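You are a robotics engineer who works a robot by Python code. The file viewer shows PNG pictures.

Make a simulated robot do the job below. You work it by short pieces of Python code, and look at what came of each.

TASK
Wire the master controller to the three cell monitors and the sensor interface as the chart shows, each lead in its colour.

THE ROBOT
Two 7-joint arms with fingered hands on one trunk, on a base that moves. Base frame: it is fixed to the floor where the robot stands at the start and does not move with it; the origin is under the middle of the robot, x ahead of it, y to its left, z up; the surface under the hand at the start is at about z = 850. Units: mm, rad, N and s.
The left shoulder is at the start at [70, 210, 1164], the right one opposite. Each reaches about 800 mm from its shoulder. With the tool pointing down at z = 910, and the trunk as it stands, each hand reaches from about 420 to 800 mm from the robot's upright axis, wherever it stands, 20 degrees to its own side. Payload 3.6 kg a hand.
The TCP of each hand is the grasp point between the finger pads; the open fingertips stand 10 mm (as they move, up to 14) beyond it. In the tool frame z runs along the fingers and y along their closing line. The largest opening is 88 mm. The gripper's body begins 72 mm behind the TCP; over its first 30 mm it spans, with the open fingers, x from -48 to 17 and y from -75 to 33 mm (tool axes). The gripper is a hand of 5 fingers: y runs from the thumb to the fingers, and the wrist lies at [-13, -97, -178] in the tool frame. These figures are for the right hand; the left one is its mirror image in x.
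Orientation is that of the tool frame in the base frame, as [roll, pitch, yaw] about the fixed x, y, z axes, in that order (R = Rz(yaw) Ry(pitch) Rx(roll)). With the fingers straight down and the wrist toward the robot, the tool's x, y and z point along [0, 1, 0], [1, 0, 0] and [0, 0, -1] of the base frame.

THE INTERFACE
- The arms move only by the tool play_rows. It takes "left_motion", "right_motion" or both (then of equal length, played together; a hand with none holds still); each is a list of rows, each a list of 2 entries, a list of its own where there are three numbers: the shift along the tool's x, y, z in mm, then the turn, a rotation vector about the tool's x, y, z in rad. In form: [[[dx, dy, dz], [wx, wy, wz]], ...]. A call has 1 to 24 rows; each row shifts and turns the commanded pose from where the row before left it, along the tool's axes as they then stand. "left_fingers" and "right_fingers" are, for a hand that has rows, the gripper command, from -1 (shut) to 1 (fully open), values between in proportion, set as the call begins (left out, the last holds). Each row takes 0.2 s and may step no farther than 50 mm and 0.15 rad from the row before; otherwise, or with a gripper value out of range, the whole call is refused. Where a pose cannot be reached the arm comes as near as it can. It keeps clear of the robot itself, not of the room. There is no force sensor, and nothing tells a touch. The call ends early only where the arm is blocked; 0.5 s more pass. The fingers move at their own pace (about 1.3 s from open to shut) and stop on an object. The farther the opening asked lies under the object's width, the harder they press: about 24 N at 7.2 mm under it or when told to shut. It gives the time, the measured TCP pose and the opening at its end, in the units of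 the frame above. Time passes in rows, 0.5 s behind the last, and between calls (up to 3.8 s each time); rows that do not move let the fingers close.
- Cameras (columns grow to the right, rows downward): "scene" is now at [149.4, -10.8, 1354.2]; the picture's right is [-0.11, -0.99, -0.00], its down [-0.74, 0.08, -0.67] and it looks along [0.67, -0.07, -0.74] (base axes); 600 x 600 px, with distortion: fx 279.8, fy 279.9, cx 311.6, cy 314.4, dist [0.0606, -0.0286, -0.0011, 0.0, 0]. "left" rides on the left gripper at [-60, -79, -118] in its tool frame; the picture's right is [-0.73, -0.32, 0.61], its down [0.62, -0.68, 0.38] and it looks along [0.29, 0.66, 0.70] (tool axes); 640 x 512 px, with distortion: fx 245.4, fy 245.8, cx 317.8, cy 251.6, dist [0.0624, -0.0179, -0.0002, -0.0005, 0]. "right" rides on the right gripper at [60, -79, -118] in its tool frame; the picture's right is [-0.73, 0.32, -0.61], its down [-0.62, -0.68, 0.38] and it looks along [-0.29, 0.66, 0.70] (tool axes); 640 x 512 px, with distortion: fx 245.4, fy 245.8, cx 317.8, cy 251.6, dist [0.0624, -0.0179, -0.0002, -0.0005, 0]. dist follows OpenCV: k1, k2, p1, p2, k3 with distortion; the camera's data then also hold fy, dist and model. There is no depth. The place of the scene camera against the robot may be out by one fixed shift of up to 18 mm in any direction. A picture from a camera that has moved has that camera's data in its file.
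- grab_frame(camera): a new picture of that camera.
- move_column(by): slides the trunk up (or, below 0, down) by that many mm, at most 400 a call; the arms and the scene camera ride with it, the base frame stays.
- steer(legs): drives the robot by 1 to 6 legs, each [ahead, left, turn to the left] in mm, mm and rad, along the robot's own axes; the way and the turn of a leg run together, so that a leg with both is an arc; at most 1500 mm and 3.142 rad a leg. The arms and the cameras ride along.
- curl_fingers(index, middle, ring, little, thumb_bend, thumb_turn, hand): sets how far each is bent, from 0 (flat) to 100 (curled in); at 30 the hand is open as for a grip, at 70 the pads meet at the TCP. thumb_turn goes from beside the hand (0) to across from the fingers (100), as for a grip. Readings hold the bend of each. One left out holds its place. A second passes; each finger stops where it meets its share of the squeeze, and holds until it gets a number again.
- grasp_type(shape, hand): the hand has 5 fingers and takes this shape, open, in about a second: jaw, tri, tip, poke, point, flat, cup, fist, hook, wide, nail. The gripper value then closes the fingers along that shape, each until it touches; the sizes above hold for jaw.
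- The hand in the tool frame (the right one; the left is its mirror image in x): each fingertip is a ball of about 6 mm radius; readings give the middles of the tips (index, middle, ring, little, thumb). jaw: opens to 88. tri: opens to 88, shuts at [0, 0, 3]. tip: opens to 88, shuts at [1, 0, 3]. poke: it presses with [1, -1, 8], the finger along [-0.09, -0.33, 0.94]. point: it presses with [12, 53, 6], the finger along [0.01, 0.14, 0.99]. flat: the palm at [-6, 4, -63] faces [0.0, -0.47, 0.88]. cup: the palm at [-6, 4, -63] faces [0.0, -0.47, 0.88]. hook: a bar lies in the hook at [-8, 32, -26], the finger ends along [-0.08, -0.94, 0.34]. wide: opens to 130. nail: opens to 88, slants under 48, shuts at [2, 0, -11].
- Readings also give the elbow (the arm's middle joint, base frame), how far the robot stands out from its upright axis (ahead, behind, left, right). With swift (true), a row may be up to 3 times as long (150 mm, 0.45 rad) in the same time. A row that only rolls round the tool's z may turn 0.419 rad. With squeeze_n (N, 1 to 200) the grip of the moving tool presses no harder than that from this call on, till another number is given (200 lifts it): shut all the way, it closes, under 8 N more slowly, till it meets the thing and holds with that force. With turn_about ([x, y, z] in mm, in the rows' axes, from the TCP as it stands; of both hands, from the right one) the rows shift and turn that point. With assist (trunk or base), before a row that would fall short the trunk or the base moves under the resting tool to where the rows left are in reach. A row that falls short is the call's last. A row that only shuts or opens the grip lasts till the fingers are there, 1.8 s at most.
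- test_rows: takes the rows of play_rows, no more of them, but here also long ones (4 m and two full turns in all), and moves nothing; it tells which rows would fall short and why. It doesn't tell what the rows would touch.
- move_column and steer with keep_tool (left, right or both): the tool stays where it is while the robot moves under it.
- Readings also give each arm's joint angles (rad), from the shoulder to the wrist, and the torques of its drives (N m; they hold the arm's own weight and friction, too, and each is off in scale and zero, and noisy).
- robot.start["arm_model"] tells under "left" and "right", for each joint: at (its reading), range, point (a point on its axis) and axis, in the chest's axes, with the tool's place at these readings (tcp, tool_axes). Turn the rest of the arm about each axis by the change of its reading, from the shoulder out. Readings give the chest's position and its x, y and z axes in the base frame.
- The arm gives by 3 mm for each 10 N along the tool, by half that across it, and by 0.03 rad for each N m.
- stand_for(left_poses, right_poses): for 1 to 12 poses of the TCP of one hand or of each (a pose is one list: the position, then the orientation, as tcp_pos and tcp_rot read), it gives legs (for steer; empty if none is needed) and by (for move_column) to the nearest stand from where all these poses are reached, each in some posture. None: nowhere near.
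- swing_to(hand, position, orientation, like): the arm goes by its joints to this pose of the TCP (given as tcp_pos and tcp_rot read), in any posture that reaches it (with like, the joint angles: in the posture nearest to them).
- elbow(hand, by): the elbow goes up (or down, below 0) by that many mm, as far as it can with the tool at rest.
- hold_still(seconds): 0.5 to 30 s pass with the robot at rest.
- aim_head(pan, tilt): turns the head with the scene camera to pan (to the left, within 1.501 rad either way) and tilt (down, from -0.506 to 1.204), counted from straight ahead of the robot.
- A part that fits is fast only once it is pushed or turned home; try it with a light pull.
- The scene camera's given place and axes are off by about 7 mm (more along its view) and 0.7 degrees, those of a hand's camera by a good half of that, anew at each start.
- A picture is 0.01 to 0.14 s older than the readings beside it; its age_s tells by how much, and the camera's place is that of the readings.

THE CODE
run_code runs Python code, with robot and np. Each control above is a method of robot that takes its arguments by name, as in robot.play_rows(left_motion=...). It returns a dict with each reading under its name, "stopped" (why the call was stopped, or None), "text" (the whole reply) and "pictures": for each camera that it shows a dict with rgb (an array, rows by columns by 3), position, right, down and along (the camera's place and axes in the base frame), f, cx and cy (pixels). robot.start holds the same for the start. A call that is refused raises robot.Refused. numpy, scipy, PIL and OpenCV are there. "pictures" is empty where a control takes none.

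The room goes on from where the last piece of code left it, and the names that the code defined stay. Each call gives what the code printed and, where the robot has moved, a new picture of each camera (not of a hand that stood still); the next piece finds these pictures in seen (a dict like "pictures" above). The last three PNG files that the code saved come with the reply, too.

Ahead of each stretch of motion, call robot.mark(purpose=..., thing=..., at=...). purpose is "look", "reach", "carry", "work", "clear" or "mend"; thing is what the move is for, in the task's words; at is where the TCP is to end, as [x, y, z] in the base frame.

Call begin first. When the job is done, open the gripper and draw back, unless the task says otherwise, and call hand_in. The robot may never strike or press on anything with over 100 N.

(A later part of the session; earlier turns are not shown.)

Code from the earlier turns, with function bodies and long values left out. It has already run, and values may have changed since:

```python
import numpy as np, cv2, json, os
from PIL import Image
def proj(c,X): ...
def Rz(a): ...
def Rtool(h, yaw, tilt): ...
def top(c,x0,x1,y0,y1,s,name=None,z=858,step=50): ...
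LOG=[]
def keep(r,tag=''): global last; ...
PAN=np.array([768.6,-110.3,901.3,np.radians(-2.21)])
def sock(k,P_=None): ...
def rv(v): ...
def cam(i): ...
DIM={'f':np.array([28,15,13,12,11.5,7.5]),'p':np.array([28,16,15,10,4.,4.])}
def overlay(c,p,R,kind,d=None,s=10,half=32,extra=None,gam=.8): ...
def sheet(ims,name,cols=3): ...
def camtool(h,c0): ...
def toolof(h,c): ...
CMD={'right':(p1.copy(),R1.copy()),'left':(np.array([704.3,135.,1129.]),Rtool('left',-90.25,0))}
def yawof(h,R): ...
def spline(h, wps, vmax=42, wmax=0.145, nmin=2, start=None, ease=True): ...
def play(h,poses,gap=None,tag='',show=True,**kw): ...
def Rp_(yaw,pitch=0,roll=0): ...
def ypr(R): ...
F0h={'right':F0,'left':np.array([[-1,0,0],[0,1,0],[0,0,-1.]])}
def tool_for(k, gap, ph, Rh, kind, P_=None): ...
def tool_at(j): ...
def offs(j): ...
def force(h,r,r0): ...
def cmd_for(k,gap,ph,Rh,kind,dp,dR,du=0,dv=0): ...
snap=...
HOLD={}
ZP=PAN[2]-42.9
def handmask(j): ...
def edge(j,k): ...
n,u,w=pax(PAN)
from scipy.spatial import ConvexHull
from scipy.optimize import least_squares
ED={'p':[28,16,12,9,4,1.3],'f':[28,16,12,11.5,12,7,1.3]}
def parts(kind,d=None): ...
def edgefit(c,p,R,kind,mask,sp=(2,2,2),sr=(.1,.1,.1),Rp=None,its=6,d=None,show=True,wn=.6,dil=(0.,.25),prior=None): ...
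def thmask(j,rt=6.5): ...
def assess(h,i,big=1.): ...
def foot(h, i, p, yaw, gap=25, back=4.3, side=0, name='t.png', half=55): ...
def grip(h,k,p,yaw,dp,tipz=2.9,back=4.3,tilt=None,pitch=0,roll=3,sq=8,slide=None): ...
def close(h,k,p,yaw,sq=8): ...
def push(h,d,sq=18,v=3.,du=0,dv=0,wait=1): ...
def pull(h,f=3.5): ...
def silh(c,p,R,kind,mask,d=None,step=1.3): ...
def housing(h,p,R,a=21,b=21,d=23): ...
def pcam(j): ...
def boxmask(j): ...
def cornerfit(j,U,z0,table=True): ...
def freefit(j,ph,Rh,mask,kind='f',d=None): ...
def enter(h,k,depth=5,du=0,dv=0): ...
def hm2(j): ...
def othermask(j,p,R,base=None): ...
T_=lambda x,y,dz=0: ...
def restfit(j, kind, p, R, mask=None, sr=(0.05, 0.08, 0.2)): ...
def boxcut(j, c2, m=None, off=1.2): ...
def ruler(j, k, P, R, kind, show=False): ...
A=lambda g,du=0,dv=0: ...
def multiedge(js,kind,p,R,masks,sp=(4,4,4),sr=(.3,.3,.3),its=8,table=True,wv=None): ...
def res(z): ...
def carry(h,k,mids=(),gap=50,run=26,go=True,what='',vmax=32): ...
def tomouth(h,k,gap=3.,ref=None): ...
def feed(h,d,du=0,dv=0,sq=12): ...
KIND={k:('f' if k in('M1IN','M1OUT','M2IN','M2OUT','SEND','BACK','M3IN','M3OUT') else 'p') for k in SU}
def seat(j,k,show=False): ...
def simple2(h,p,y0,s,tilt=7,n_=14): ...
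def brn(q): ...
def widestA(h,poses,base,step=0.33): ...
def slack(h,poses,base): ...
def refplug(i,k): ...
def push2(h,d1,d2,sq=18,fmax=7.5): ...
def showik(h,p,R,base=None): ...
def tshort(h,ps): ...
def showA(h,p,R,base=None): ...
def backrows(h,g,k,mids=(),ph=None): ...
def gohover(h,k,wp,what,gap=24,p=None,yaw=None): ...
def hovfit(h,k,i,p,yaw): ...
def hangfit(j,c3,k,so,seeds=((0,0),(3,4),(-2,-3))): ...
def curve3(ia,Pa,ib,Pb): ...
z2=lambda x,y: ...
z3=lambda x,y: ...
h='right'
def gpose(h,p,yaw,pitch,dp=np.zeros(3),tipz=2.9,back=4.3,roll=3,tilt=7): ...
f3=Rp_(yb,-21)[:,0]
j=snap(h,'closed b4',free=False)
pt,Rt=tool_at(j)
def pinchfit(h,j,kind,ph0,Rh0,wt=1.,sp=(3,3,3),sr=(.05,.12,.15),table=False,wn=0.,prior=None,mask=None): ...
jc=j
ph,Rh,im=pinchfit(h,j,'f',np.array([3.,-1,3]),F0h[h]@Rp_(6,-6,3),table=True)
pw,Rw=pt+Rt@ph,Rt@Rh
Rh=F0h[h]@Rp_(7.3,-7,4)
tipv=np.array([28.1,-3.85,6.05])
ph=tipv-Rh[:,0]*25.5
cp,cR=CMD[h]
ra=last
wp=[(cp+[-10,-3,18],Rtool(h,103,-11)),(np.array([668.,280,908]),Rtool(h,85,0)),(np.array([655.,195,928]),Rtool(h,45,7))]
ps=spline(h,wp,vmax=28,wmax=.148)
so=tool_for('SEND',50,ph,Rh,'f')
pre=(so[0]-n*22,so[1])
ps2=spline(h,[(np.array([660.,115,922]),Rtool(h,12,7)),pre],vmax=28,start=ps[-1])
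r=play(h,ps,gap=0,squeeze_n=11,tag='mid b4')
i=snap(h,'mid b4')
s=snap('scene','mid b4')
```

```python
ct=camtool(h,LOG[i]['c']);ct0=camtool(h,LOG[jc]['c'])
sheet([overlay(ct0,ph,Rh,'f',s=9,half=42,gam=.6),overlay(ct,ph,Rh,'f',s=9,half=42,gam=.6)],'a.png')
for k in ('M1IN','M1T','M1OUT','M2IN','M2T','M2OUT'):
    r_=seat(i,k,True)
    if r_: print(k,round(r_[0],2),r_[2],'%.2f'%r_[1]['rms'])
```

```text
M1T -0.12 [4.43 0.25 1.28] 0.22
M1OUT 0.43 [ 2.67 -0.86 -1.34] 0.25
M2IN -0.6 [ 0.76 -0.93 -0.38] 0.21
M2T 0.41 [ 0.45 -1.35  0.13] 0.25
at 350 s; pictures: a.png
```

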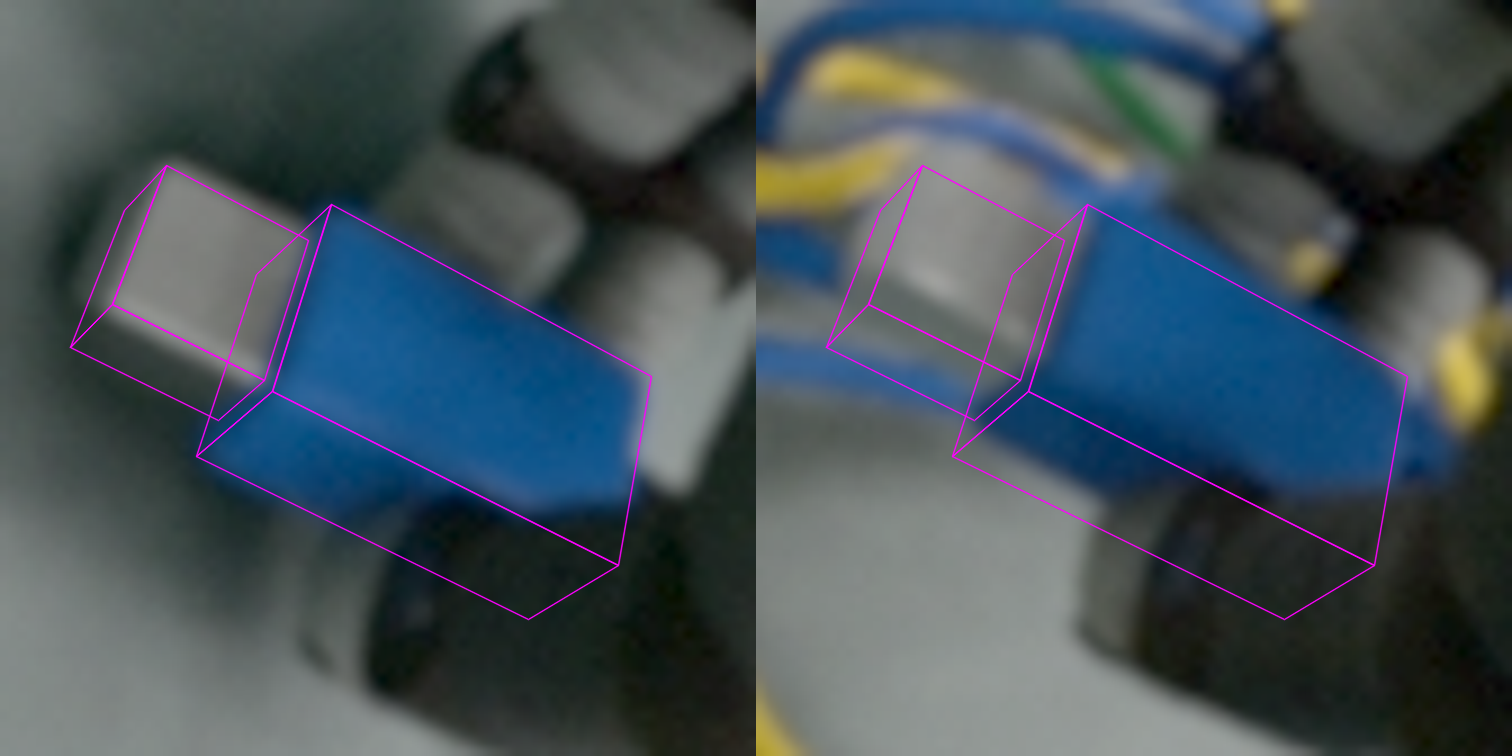

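```python
Rh1=F0h[h]@Rp_(4,-4,3);ph1=np.array([2.,0,2.5])
so=tool_for('SEND',50,ph1,Rh1,'f');pre=(so[0]-n*22,so[1])
ps=spline(h,[(np.array([662.,112,915]),Rtool(h,14,6)),pre],vmax=26)+[(pre[0]+n*22*t,so[1]) for t in(.45,.85,1)]
print(len(ps),tshort(h,ps+[tool_for('SEND',-20,ph1,Rh1,'f')]))
r=play(h,ps,tag='so SEND');i=snap(h,'so SEND');s=snap('scene','so SEND');print(offs(i)[0],len(LOG[i]['det']),len(LOG[i]['lm']))
ct=camtool(h,LOG[i]['c'])
p_,R_,im=pinchfit(h,i,'f',ph1,Rh1)
sheet([overlay(ct,ph,Rh,'f',s=9,half=42,gam=.6),im],'a.png')
top(pcam(s),470,800,-120,380,3.4,'t.png');
```

```text
11 OK
t 356.5 stop None | read-cmd [ 0.47 -0.57 -0.69] [-0.16  0.14 -0.08] gap 11.4 
  q [1.306, 0.817, -1.988, 1.154, 0.981, -1.302, 2.363] tau [12.89, 2.55, 4.57, -1.4, -0.54, -0.21, 0.09] 
  tips [[6.6, 12.2, 2.9], [-8.3, 12.1, 3.1], [0.2, -11.7, 2.1]] chest [163.5, 522.4, 1316.3]
[ 0.58 -0.16  0.1 ] 0 1
in hand [3.35 0.41 2.22] [1.35 6.8  0.1 ] tip [28.67 -0.19 -0.8 ] dil 0.22 cost 6.1 low 891.5 tips [[2.9, -11.9, -1.0], [-11.9, -11.4, 0.6], [-2.8, 12.2, 0.4]]
at 357 s; pictures: scene, right, a.png, t.png
```

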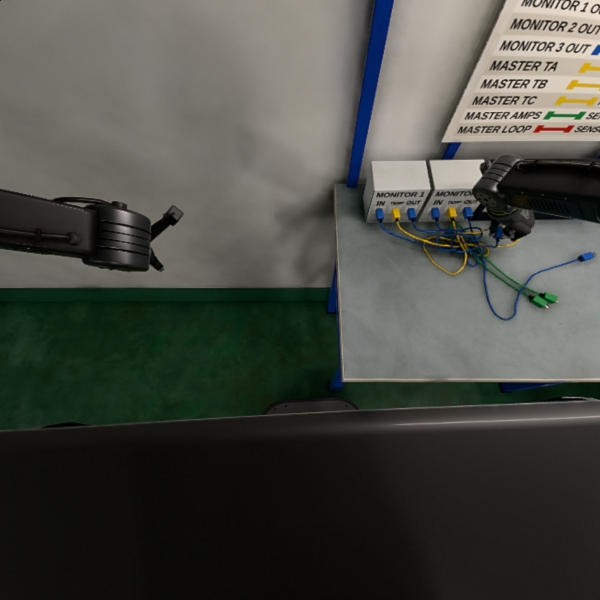

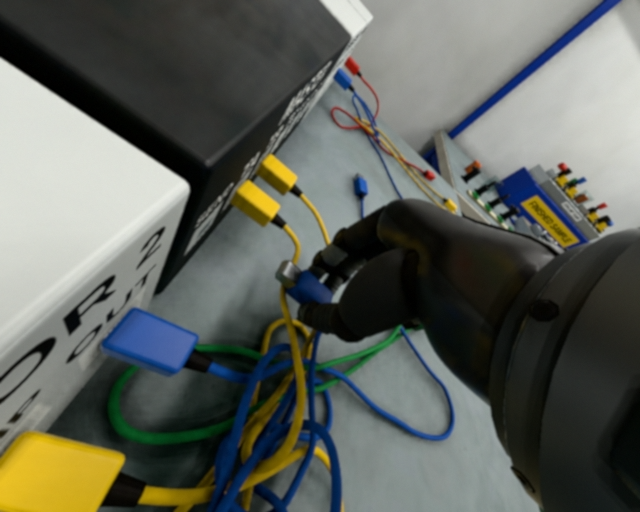

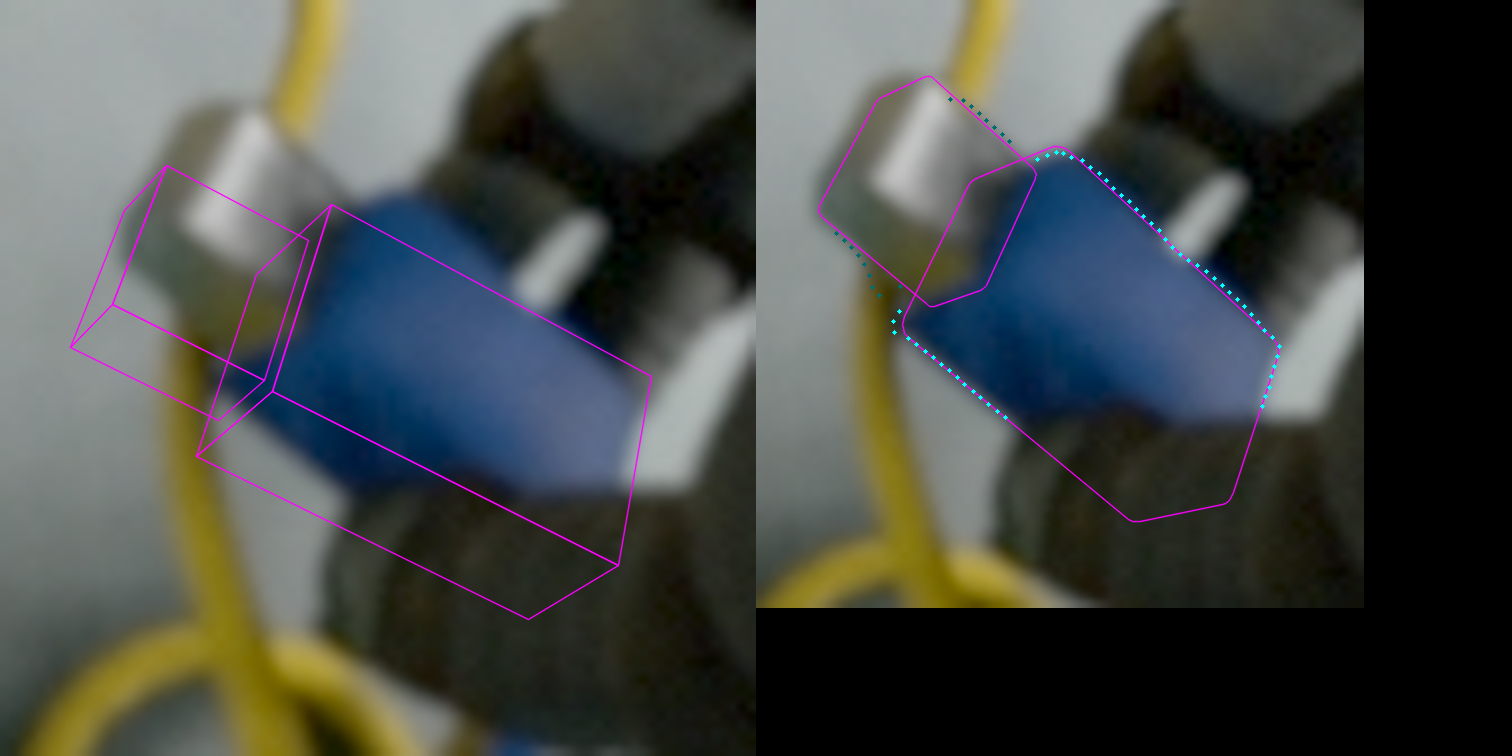

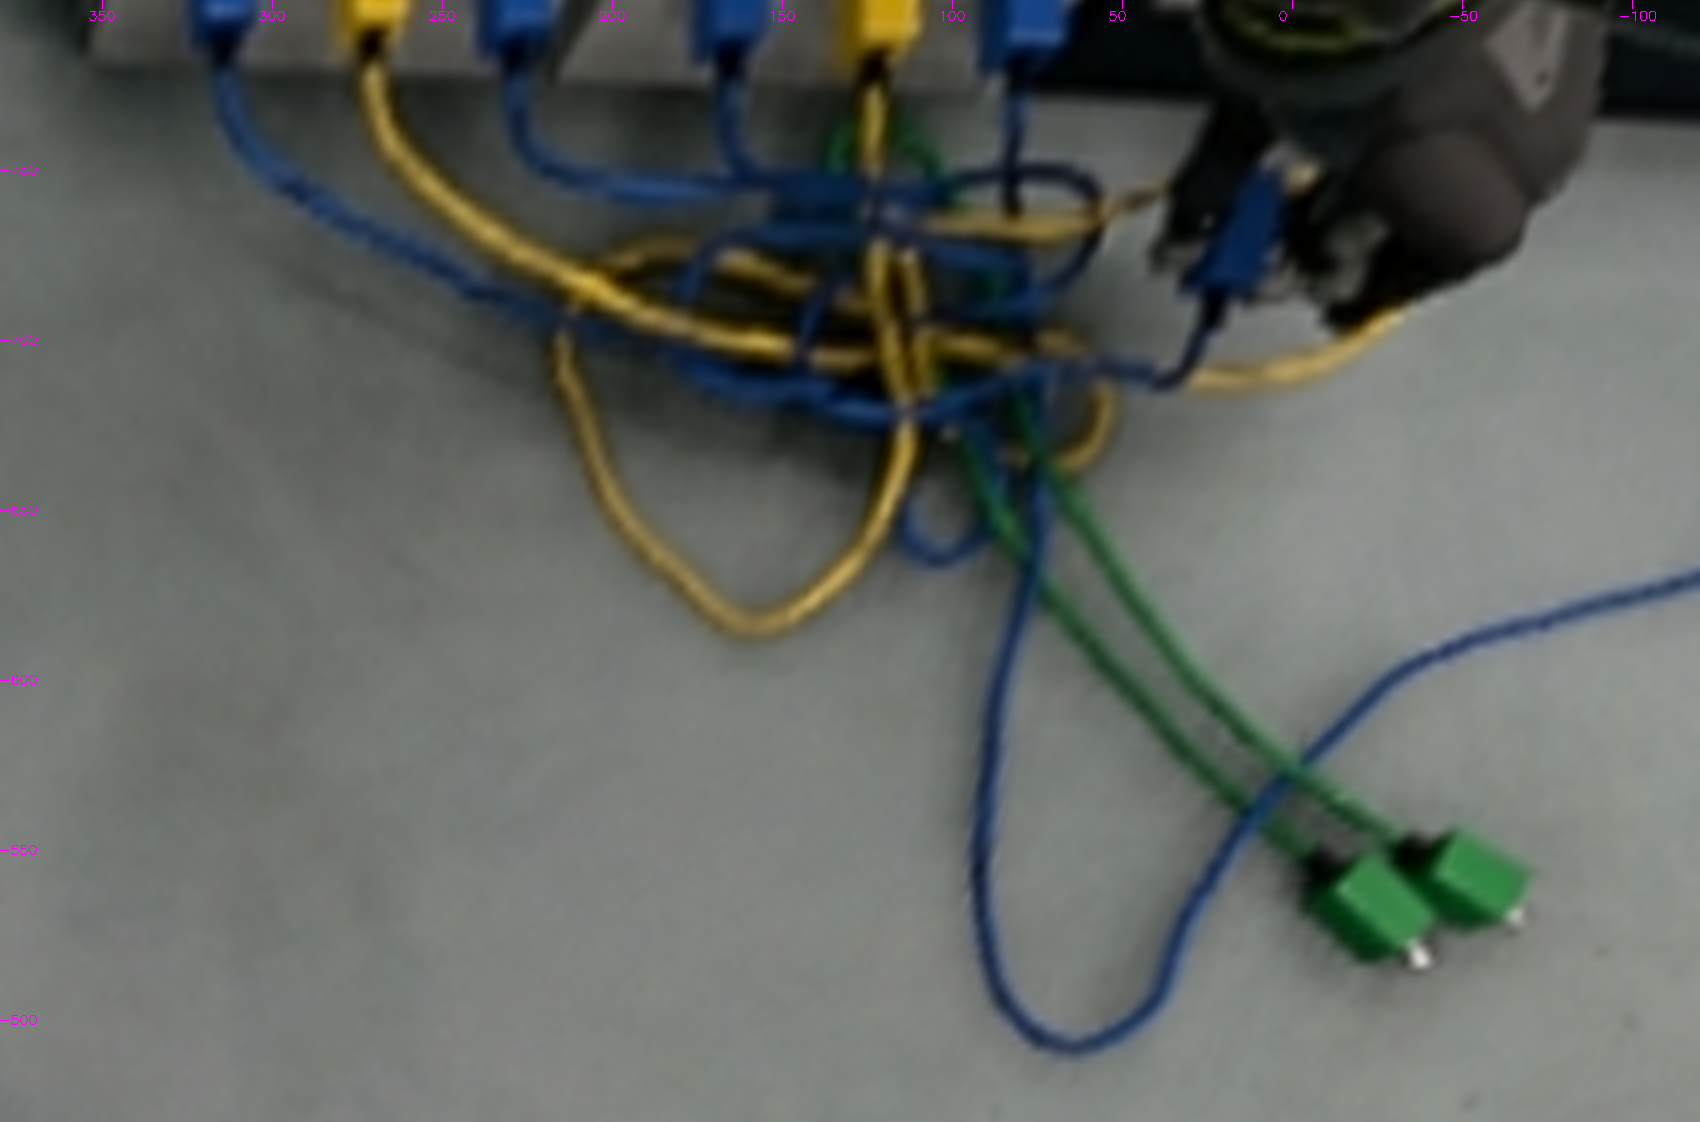

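```python
print(ED)
cal=[]
def guess(j):
    h_=LOG[j]['cam'];pt,Rt=tool_at(j);yw=yawof(h_,Rt);p=pt+4.3*Rp_(yw)[:,0];p[2]=ZP
    best=None
    for dx in (-4,0,4):
      for dy in (-3,0,3):
        try: p_,R_,I=edgefit(pcam(j),p+Rp_(yw)@[dx,dy,0],Rp_(yw),'f',thmask(j),sp=(3,3,1e-3),sr=(1e-3,1e-3,.2),dil=(.25,.15),its=8,show=False,wn=.2)
        except Exception: continue
        sc=I['obs'][4][I['obs'][0]==0].sum()/(.1+I['rms'])
        if best is None or sc>best[0]: best=(sc,p_,R_,I)
    return best[1:]
ims=[]
for j in (13,14,21,22,53,54,99,101,109,156,157):
    p_,R_,I=guess(j);p_,R_,I=edgefit(pcam(j),p_,R_,'f',thmask(j),sp=(3,3,1e-3),sr=(1e-3,1e-3,.2),dil=(.25,.15),its=6,wn=0)
    cal.append([j,p_,R_]);print(j,LOG[j]['tag'],'rms %.2f dil %.2f n %d'%(I['rms'],I['dil'],I['n']));ims.append(cv2.resize(I['im'],(320,320)))
Image.fromarray(np.vstack([np.hstack(ims[:6]),np.hstack(ims[6:]+[ims[0]*0])])).save('a.png')
```

```text
{'p': [28, 16, 12, 9, 4, 1.3], 'f': [28, 16, 12, 11.5, 12, 7, 1.3]}
13 down b6 rms 0.21 dil 0.34 n 79
14 closed b6 rms 0.19 dil 0.26 n 75
21 hover b6 again rms 0.24 dil 0.37 n 69
22 closed b6 rms 0.28 dil 0.39 n 73
53 hover b1 rms 0.17 dil 0.23 n 81
54 closed b1 rms 0.09 dil 0.26 n 77
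99 hover b7 rms 0.32 dil 0.31 n 81
101 closed b7 rms 0.15 dil 0.29 n 84
109 hover b8 rms 0.14 dil 0.21 n 83
156 hover b3 rms 0.12 dil 0.24 n 74
157 closed b3 rms 0.19 dil 0.28 n 75
at 357 s; pictures: a.png
```

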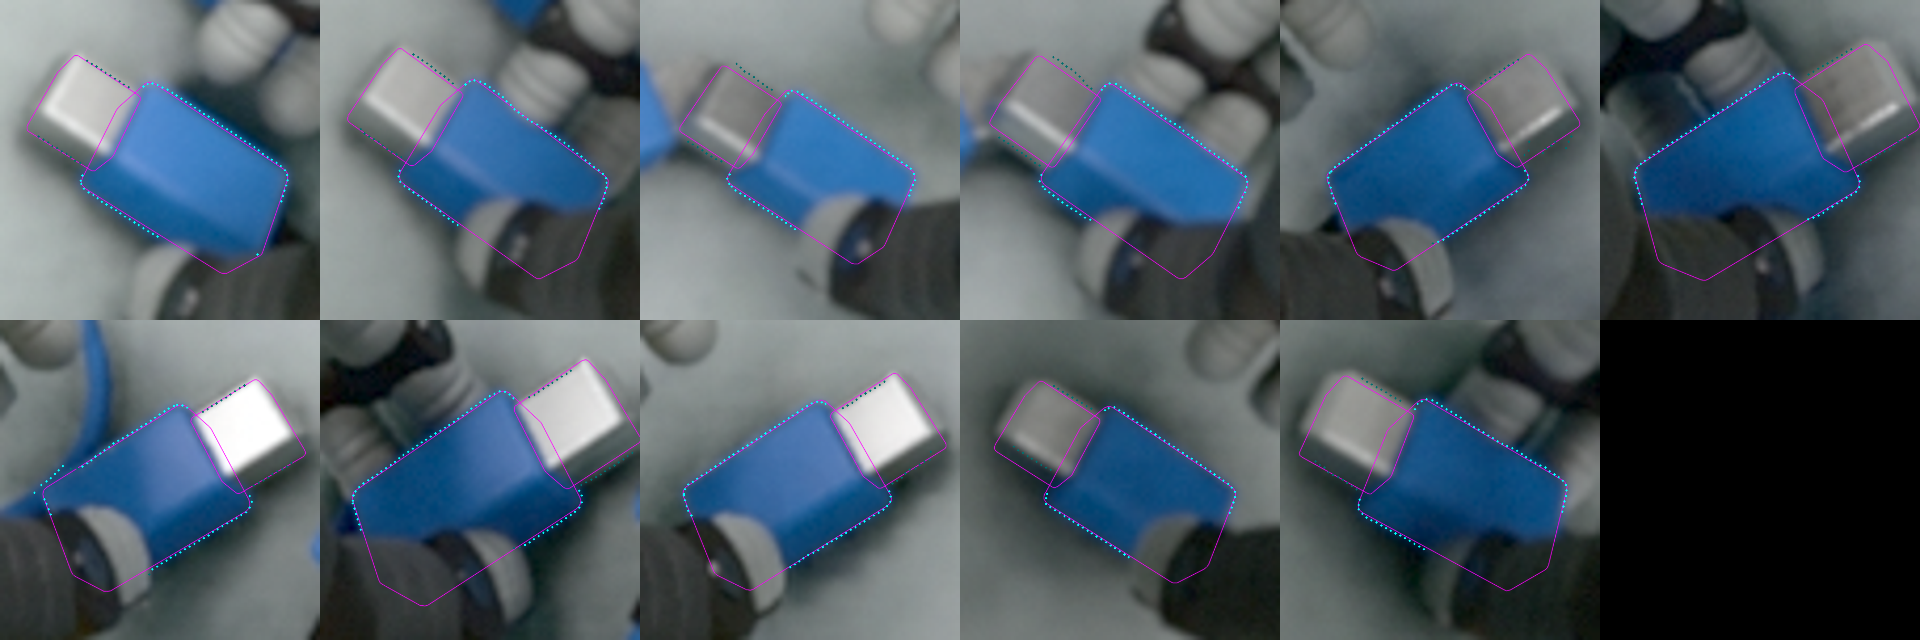

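```python
for j,p_,R_ in cal:
    c_=pcam(j);p2,R2,I=edgefit(c_,p_,R_,'f',thmask(j),sp=(5,5,5),sr=(.1,.25,.25),dil=(.28,.06),its=8,wn=0,show=False)
    d_=(p_-c_['position']);d_/=np.linalg.norm(d_)
    print(j,LOG[j]['cam'][0],'ypr',np.round(ypr(R_.T@R2),1),'along ray %.1f'%((p2-p_)@d_),'tip along ray %.1f'%((p2+R2[:,0]*25.5-p_-R_[:,0]*25.5)@d_),'rms %.2f'%I['rms'],np.round(I['sd'][3:6]*57,1) if len(I['sd'])>5 else '')
print('now');i=[a for a,e_ in enumerate(LOG) if e_['tag']=='so SEND' and e_['cam']=='right'][0];ct=camtool(h,LOG[i]['c']);ims=[]
for ya,pi in ((5,11),(2,7.5),(0,5),(-2,2.5),(-5,-1)):
    R1=F0h[h]@Rp_(ya,pi,1);p2,R2,I=edgefit(ct,np.array([3.3,.3,2.2]),R1,'f',thmask(i),sp=(5,5,5),sr=(.1,.1,1e-3),dil=(.28,.06),its=8,wn=0)
    print(ya,p2,ypr(F0h[h].T@R2),'tip',p2+R2[:,0]*25.5,'rms %.2f'%I['rms']);ims.append(cv2.resize(I['im'],(390,390)))
Image.fromarray(np.hstack(ims)).save('a.png')
```

```text
13 r ypr [ 4.1  7.5 -0.2] along ray -2.2 tip along ray -5.8 rms 0.12 [4.  2.7 1.6]
14 r ypr [ 3.3  5.1 -0.2] along ray -0.1 tip along ray -2.7 rms 0.17 [4.6 3.3 2.1]
21 r ypr [ 6.5 12.   0.1] along ray -1.1 tip along ray -6.9 rms 0.07 [4.3 3.5 1.8]
22 r ypr [10.1 15.2 -1. ] along ray -4.8 tip along ray -12.7 rms 0.11 [4.3 2.8 1.6]
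53 l ypr [-3.8  7.1  0.2] along ray 0.7 tip along ray -2.7 rms 0.05 [4.3 3.3 1.8]
54 l ypr [-1.4  2.2  0.8] along ray -0.2 tip along ray -1.3 rms 0.08 [4.2 2.7 1.7]
99 l ypr [-1.5  2.8 -0.3] along ray -0.9 tip along ray -2.2 rms 0.32 [4.6 5.5 3. ]
101 l ypr [-3.1  4.4  1. ] along ray -1.1 tip along ray -3.3 rms 0.11 [4.7 2.8 1.9]
109 l ypr [-2.9  5.9  0.7] along ray 1.0 tip along ray -1.8 rms 0.06 [4.1 3.9 2. ]
156 r ypr [4.6 8.2 0.4] along ray 0.6 tip along ray -3.4 rms 0.04 [4.8 4.  2.2]
157 r ypr [ 4.5  7.1 -0.5] along ray -1.2 tip along ray -4.7 rms 0.09 [4.5 2.8 1.8]
now
5 [2.61 1.07 2.99] [ 5.   10.82 -2.63] tip [27.56 -1.11 -1.8 ] rms 0.18
2 [2.81 1.25 3.34] [ 2.    7.45 -2.56] tip [28.08  0.37  0.04] rms 0.23
0 [3.36 1.05 3.05] [-0.    4.32 -1.12] tip [28.79  1.05  1.12] rms 0.29
-2 [3.57 1.08 3.07] [-1.99  1.47  0.61] tip [29.05  1.97  2.42] rms 0.32
-5 [4.09 0.86 2.76] [-4.97 -2.38  1.67] tip [29.48  3.07  3.82] rms 0.32
at 357 s; pictures: a.png
```

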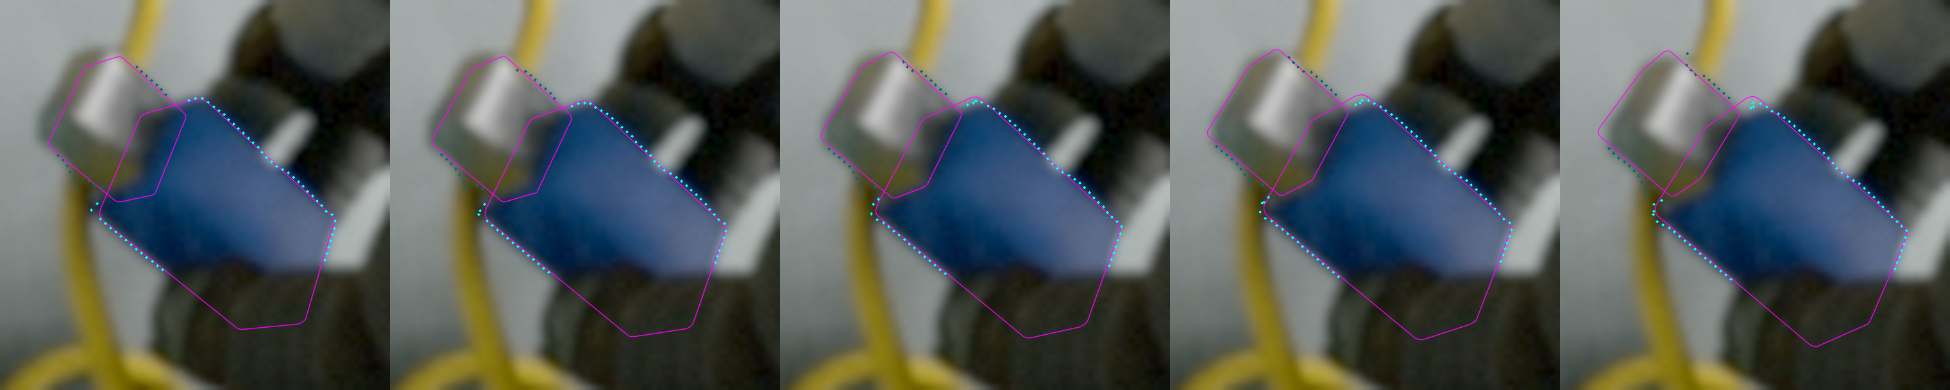

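```python
def ovl(c,p,R,kind,s=16,half=20,gam=.6,ce=None):
    q=proj(c,p+R[:,0]*14 if ce is None else ce)[0];x0,y0=int(q[0]-half),int(q[1]-half)
    a=cv2.resize((255*(c['rgb'][y0:y0+2*half,x0:x0+2*half]/255.)**gam).astype(np.uint8),None,fx=s,fy=s,interpolation=cv2.INTER_CUBIC)
    for V in parts(kind):
        Q=(proj(c,V@R.T+p)-[x0,y0]+.5)*s;cv2.polylines(a,[np.round(Q[ConvexHull(Q).vertices]).astype(np.int32)],True,(255,0,255),1)
    d=ED[kind]
    if kind=='f':
        Q=(proj(c,np.array([[25.3,-5.7,3.3],[25.3,5.7,3.3],[14,5.7,3.3],[14,-5.7,3.3]])@R.T+p)-[x0,y0]+.5)*s;cv2.polylines(a,[np.round(Q).astype(np.int32)],True,(0,255,255),1)
    return a
ims=[]
for ya,pi in ((2,7.5),(0,5),(-2,2.5)):
    R1=F0h[h]@Rp_(ya,pi,1);p2,R2,I=edgefit(ct,np.array([3.3,.3,2.2]),R1,'f',thmask(i),sp=(.7,.5,.5),sr=(.05,.1,1e-3),dil=(.28,.06),its=8,wn=0,show=False);print(ya,p2,ypr(F0h[h].T@R2),'tip',p2+R2[:,0]*25.5,'rms %.2f'%I['rms']);ims.append(ovl(ct,p2,R2,'f'))
row2=[ovl(pcam(j),p_,R_,'f') for j,p_,R_ in cal if j in (14,157)]
Rk=F0h[h]@Rp_(6.36,-7.94,3.5);row2.append(ovl(camtool(h,LOG[158]['c']),np.array([29.13,-4.65,8.33])-Rk[:,0]*25.4,Rk,'f'))
Image.fromarray(np.vstack([np.hstack(ims),np.hstack(row2)])).save('a.png')
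```

```text
2 [3.39 0.45 2.2 ] [2.   7.53 0.02] tip [28.66 -0.43 -1.14] rms 0.24
0 [3.56 0.46 2.25] [-0.    5.05  0.76] tip [28.96  0.46  0.  ] rms 0.29
-2 [3.82 0.48 2.28] [-2.    2.34  1.42] tip [29.29  1.37  1.24] rms 0.34
at 357 s; pictures: a.png
```

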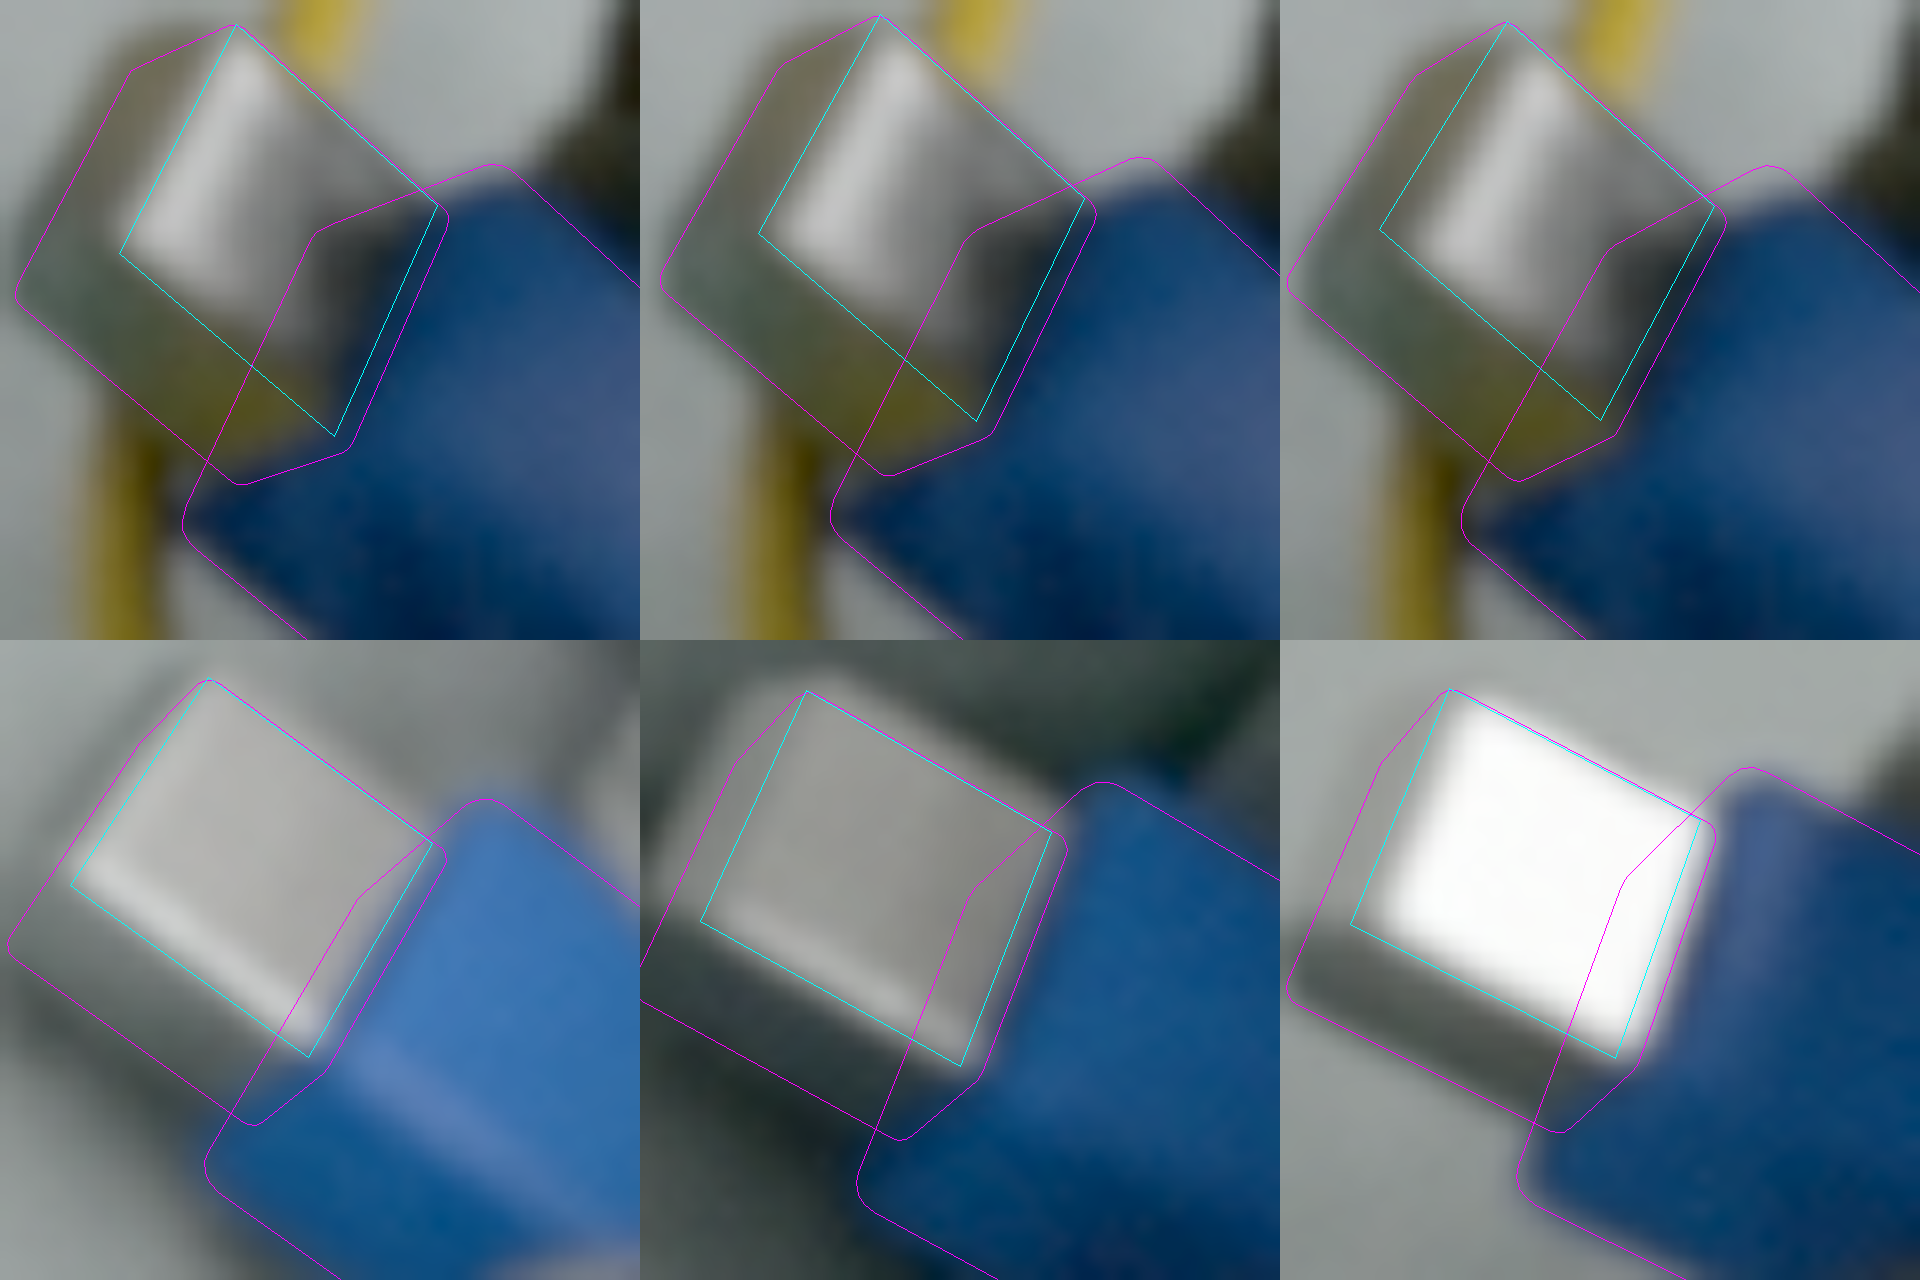

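```python
def across(j,k,c=None,show=False):
    # offset of a seated plug from its nominal place, across the line of sight (in the u-w plane), and along n
    c=cam(j) if c is None else c;R0=Rz(PAN[3]);m=boxcut(j,c,(thmask(j,9)*(handmask(j)>0)).astype(np.uint8),1.) if (sock(k)-c['position'])@n<6 else (thmask(j,9)*(handmask(j)>0)).astype(np.uint8)
    P,R,I=edgefit(c,sock(k)-n*13.9,R0,KIND[k],m,sp=(2,2,1e-3),sr=(.07 if KIND[k]=='p' else .03,.02,.06),Rp=R0,wn=0,dil=(.3,.15),its=9,show=show)
    d=sock(k)-c['position'];F_=P+R[:,0]*14-sock(k)
    print(j,k,'front n %.2f u %.2f'%(F_@n,F_@u),'ray u/w %.2f'%((d@u)/(-d@w)),'ypr',np.round(ypr(R0.T@R),1),'rms %.2f n %d'%(I['rms'],I['n']));return I
ims=[]
for k in ('M2OUT','TA','TB'):
    ims.append(across(i,k,show=True)['im'])
for k in ('M2IN','M2T','M2OUT','TA','TB'): across(154,k,pcam(154))
print(LOG[154]['tag'],LOG[154]['cam']);print('offset raw',toolof(h,cam(i))[0]-CMD[h][0],'edge',edge(i,'SEND')[1])
sheet(ims,'a.png')
```

```text
189 M2OUT front n -0.42 u 0.27 ray u/w 0.21 ypr [ 1.  -0.1 -0.3] rms 0.25 n 187
189 TA front n -1.23 u 0.19 ray u/w 1.02 ypr [-3.3  0.4 -1.4] rms 0.31 n 113
189 TB front n -1.51 u 0.45 ray u/w 1.35 ypr [-3.4  0.4 -2.2] rms 0.27 n 96
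154 M2IN front n 0.14 u 0.53 ray u/w 0.13 ypr [ 1.3 -0.3 -2.9] rms 0.33 n 98
154 M2T front n -0.37 u 0.38 ray u/w 0.35 ypr [ 1.3 -0.8  0.4] rms 0.26 n 90
154 M2OUT front n 0.59 u 0.28 ray u/w 0.57 ypr [ 1.5 -0.5 -0.3] rms 0.28 n 68
154 TA front n -0.53 u -0.19 ray u/w 1.11 ypr [ 0.  -0.4 -1.9] rms 0.34 n 54
154 TB front n -0.94 u -0.68 ray u/w 1.33 ypr [-0.6 -0.3 -1.9] rms 0.33 n 51
stand left right
offset raw [ 0.15 -0.21  0.06] edge 6.699999999999951
at 357 s; pictures: a.png
```

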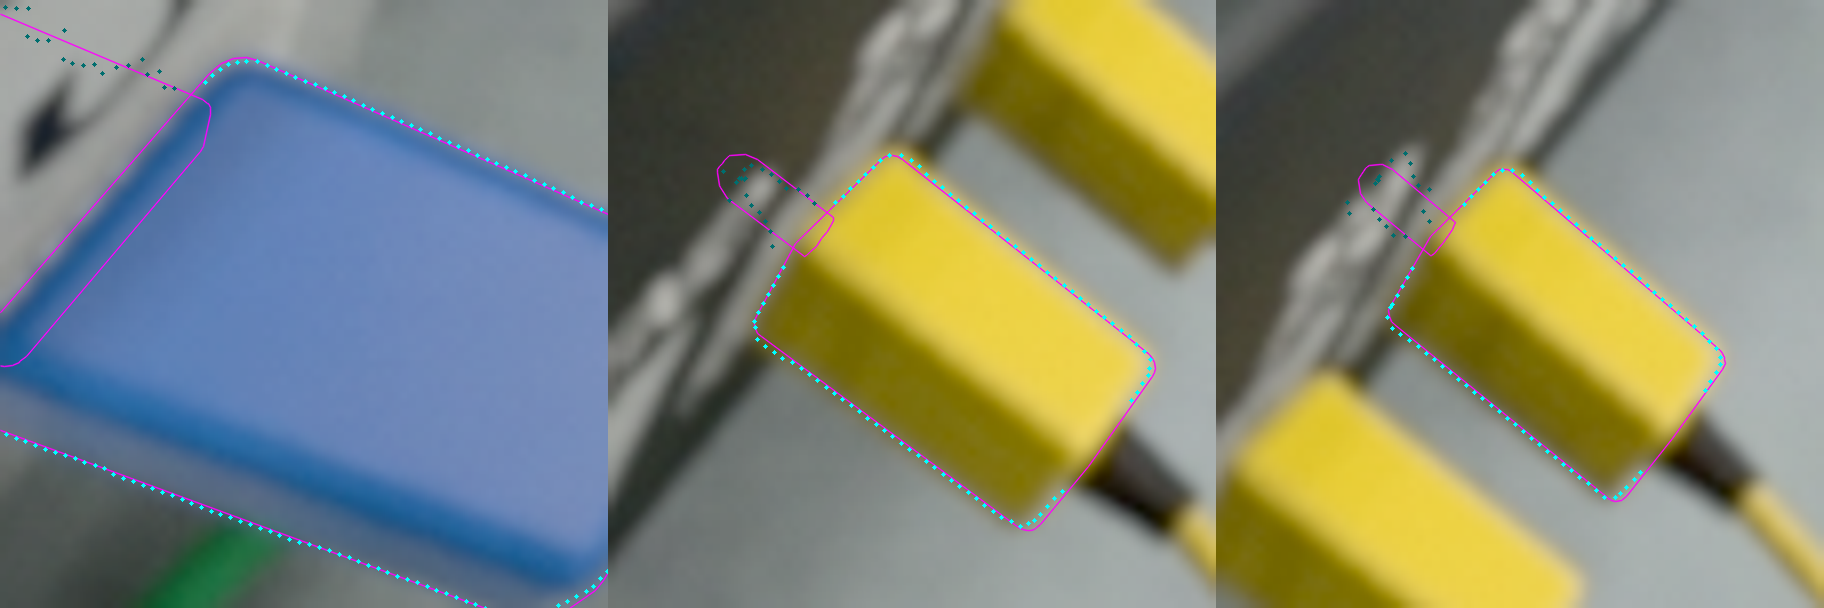

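```python
H=HOLD[h];tipv=np.array([28.9,.25,.2]);Rtrue=F0h[h]@Rp_(0,5,.7);Rfake=F0h[h]@Rp_(0,0,.7)
H.update(est=(tipv-Rtrue[:,0]*25.4,Rtrue),dp=np.array([.6,-.2,.06]),dR=np.eye(3),iso=i,sock='SEND')
A_=lambda g,du=0,dv=0:cmd_for('SEND',g,tipv-Rfake[:,0]*25.4,Rfake,'f',H['dp'],H['dR'],du,dv)
ps=spline(h,[A_(24,.25),A_(7,.25)],vmax=13);print(tshort(h,ps+[A_(-4)]))
H['r0']=play(h,ps,tag='mouth SEND');j=snap(h,'mouth SEND',lm=False,free=False)
c3,d=edge(j,'SEND');pt,Rt=toolof(h,c3);print('edge',d,'offset',pt-CMD[h][0],'tip',(pt+Rt@tipv-sock('SEND'))@np.array([n,u,w]).T)
p,R=H['est'];m=boxcut(j,c3,thmask(j,7.5));ctj=camtool(h,LOG[j]['c'])
for cc,mm in ((ct,m),(ctj,m)):
    p2,R2,I=edgefit(cc,p,R,'f',mm,sp=(1,.3,.3),sr=(.02,.1,.02),dil=(.28,.08),wn=0,its=8);print('in pinch',p2,ypr(F0h[h].T@R2),'tip',p2+R2[:,0]*25.4,I['n'],I['rms'])
sheet([overlay(ct,p,R,'f',s=9,half=42,gam=.6),overlay(ctj,p,R,'f',s=9,half=42,gam=.6)],'a.png')
```

```text
OK
t 358.4 stop None | read-cmd [0.65 0.82 0.32] [-0.19  0.01 -0.08] gap 11.4 
  q [1.26, 0.651, -1.929, 0.798, 1.089, -1.234, 2.059] tau [14.58, 2.17, 3.52, -1.46, -0.53, -0.03, 0.15] 
  tips [[6.6, 12.2, 2.9], [-8.3, 12.1, 3.1], [0.2, -11.7, 2.1]] chest [163.5, 522.5, 1316.3]
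edge 0.19999999999997442 offset [0.72 0.29 0.51] tip [-6.9  -0.19  0.43]
in pinch [3.76 0.34 2.35] [0.16 3.2  0.7 ] tip [29.12  0.27  0.94] 23 0.16748425334009331
in pinch [3.63 0.34 2.35] [0.2  2.15 0.69] tip [29.01  0.25  1.4 ] 23 0.15813130454592433
at 358 s; pictures: scene, right, a.png
```

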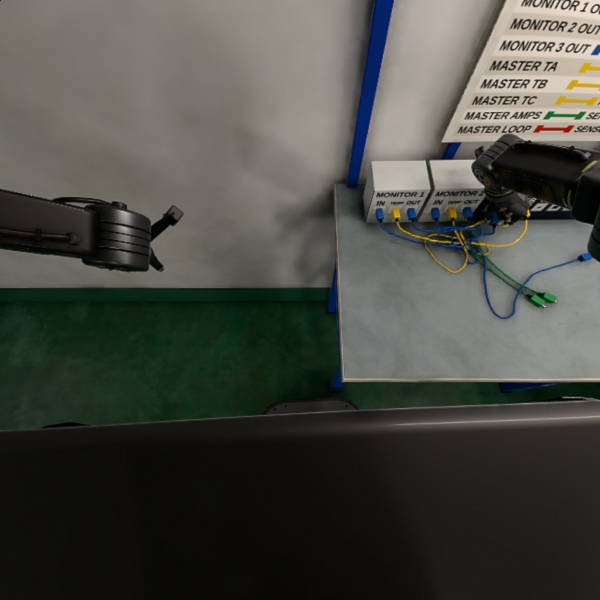

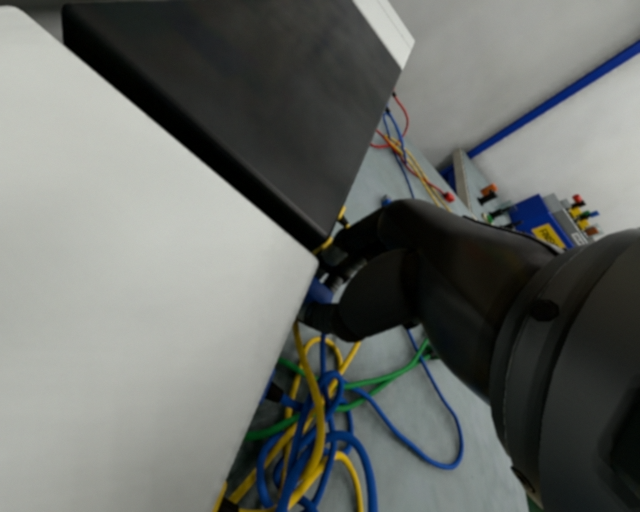

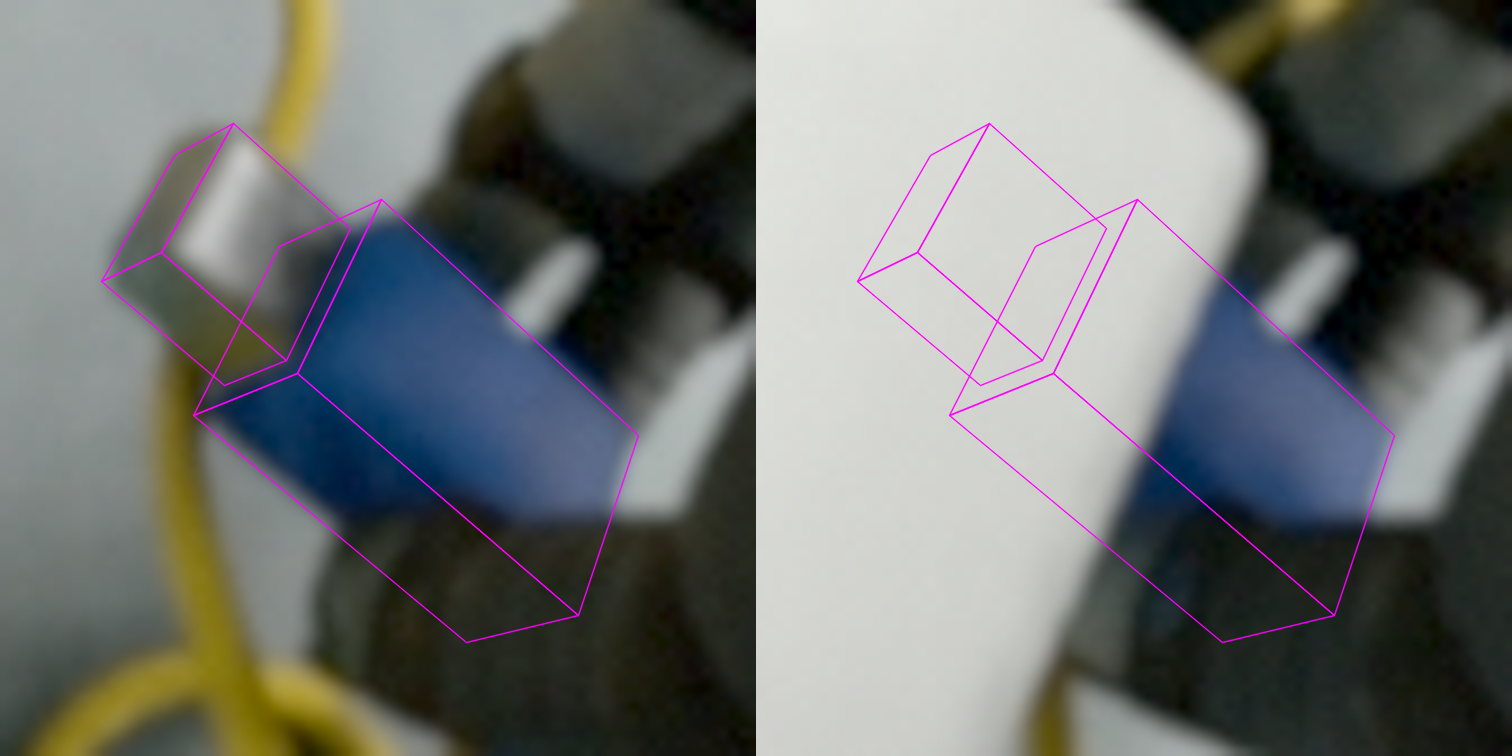

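```python
j=feed(h,9.9,.4,-.15,sq=11)
c3,d=edge(j,'SEND');pt,Rt=toolof(h,c3);print('edge',d,'offset',pt-CMD[h][0],'tip',(pt+Rt@tipv-sock('SEND'))@np.array([n,u,w]).T)
s=snap('scene','entered SEND');ctj=camtool(h,LOG[j]['c'])
sheet([overlay(ctj,p,R,'f',s=9,half=36,gam=.6),overlay(pcam(s),pt+Rt@p,Rt@R,'f',s=20,half=16,gam=.5)],'a.png')
```

```text
t 360.1 stop None | read-cmd [-0.52  0.03 -0.03] [-0.19  0.07 -0.08] gap 11.4 
  q [1.243, 0.597, -1.911, 0.682, 1.108, -1.215, 1.998] tau [15.43, 1.59, 3.84, -1.78, -0.55, 0.61, 0.19] 
  tips [[6.6, 12.2, 2.9], [-8.3, 12.1, 3.1], [-0.7, -11.8, 2.2]] chest [164.4, 521.9, 1316.6]
F [ 3.12 -0.18 -1.53]
hidden; tcp-panel 27.0, would stand out 9.5 without slip
edge 0.3999999999999737 offset [-0.42 -0.48 -0.18] tip [ 1.89  1.02 -0.45]
at 360 s; pictures: scene, right, a.png
```

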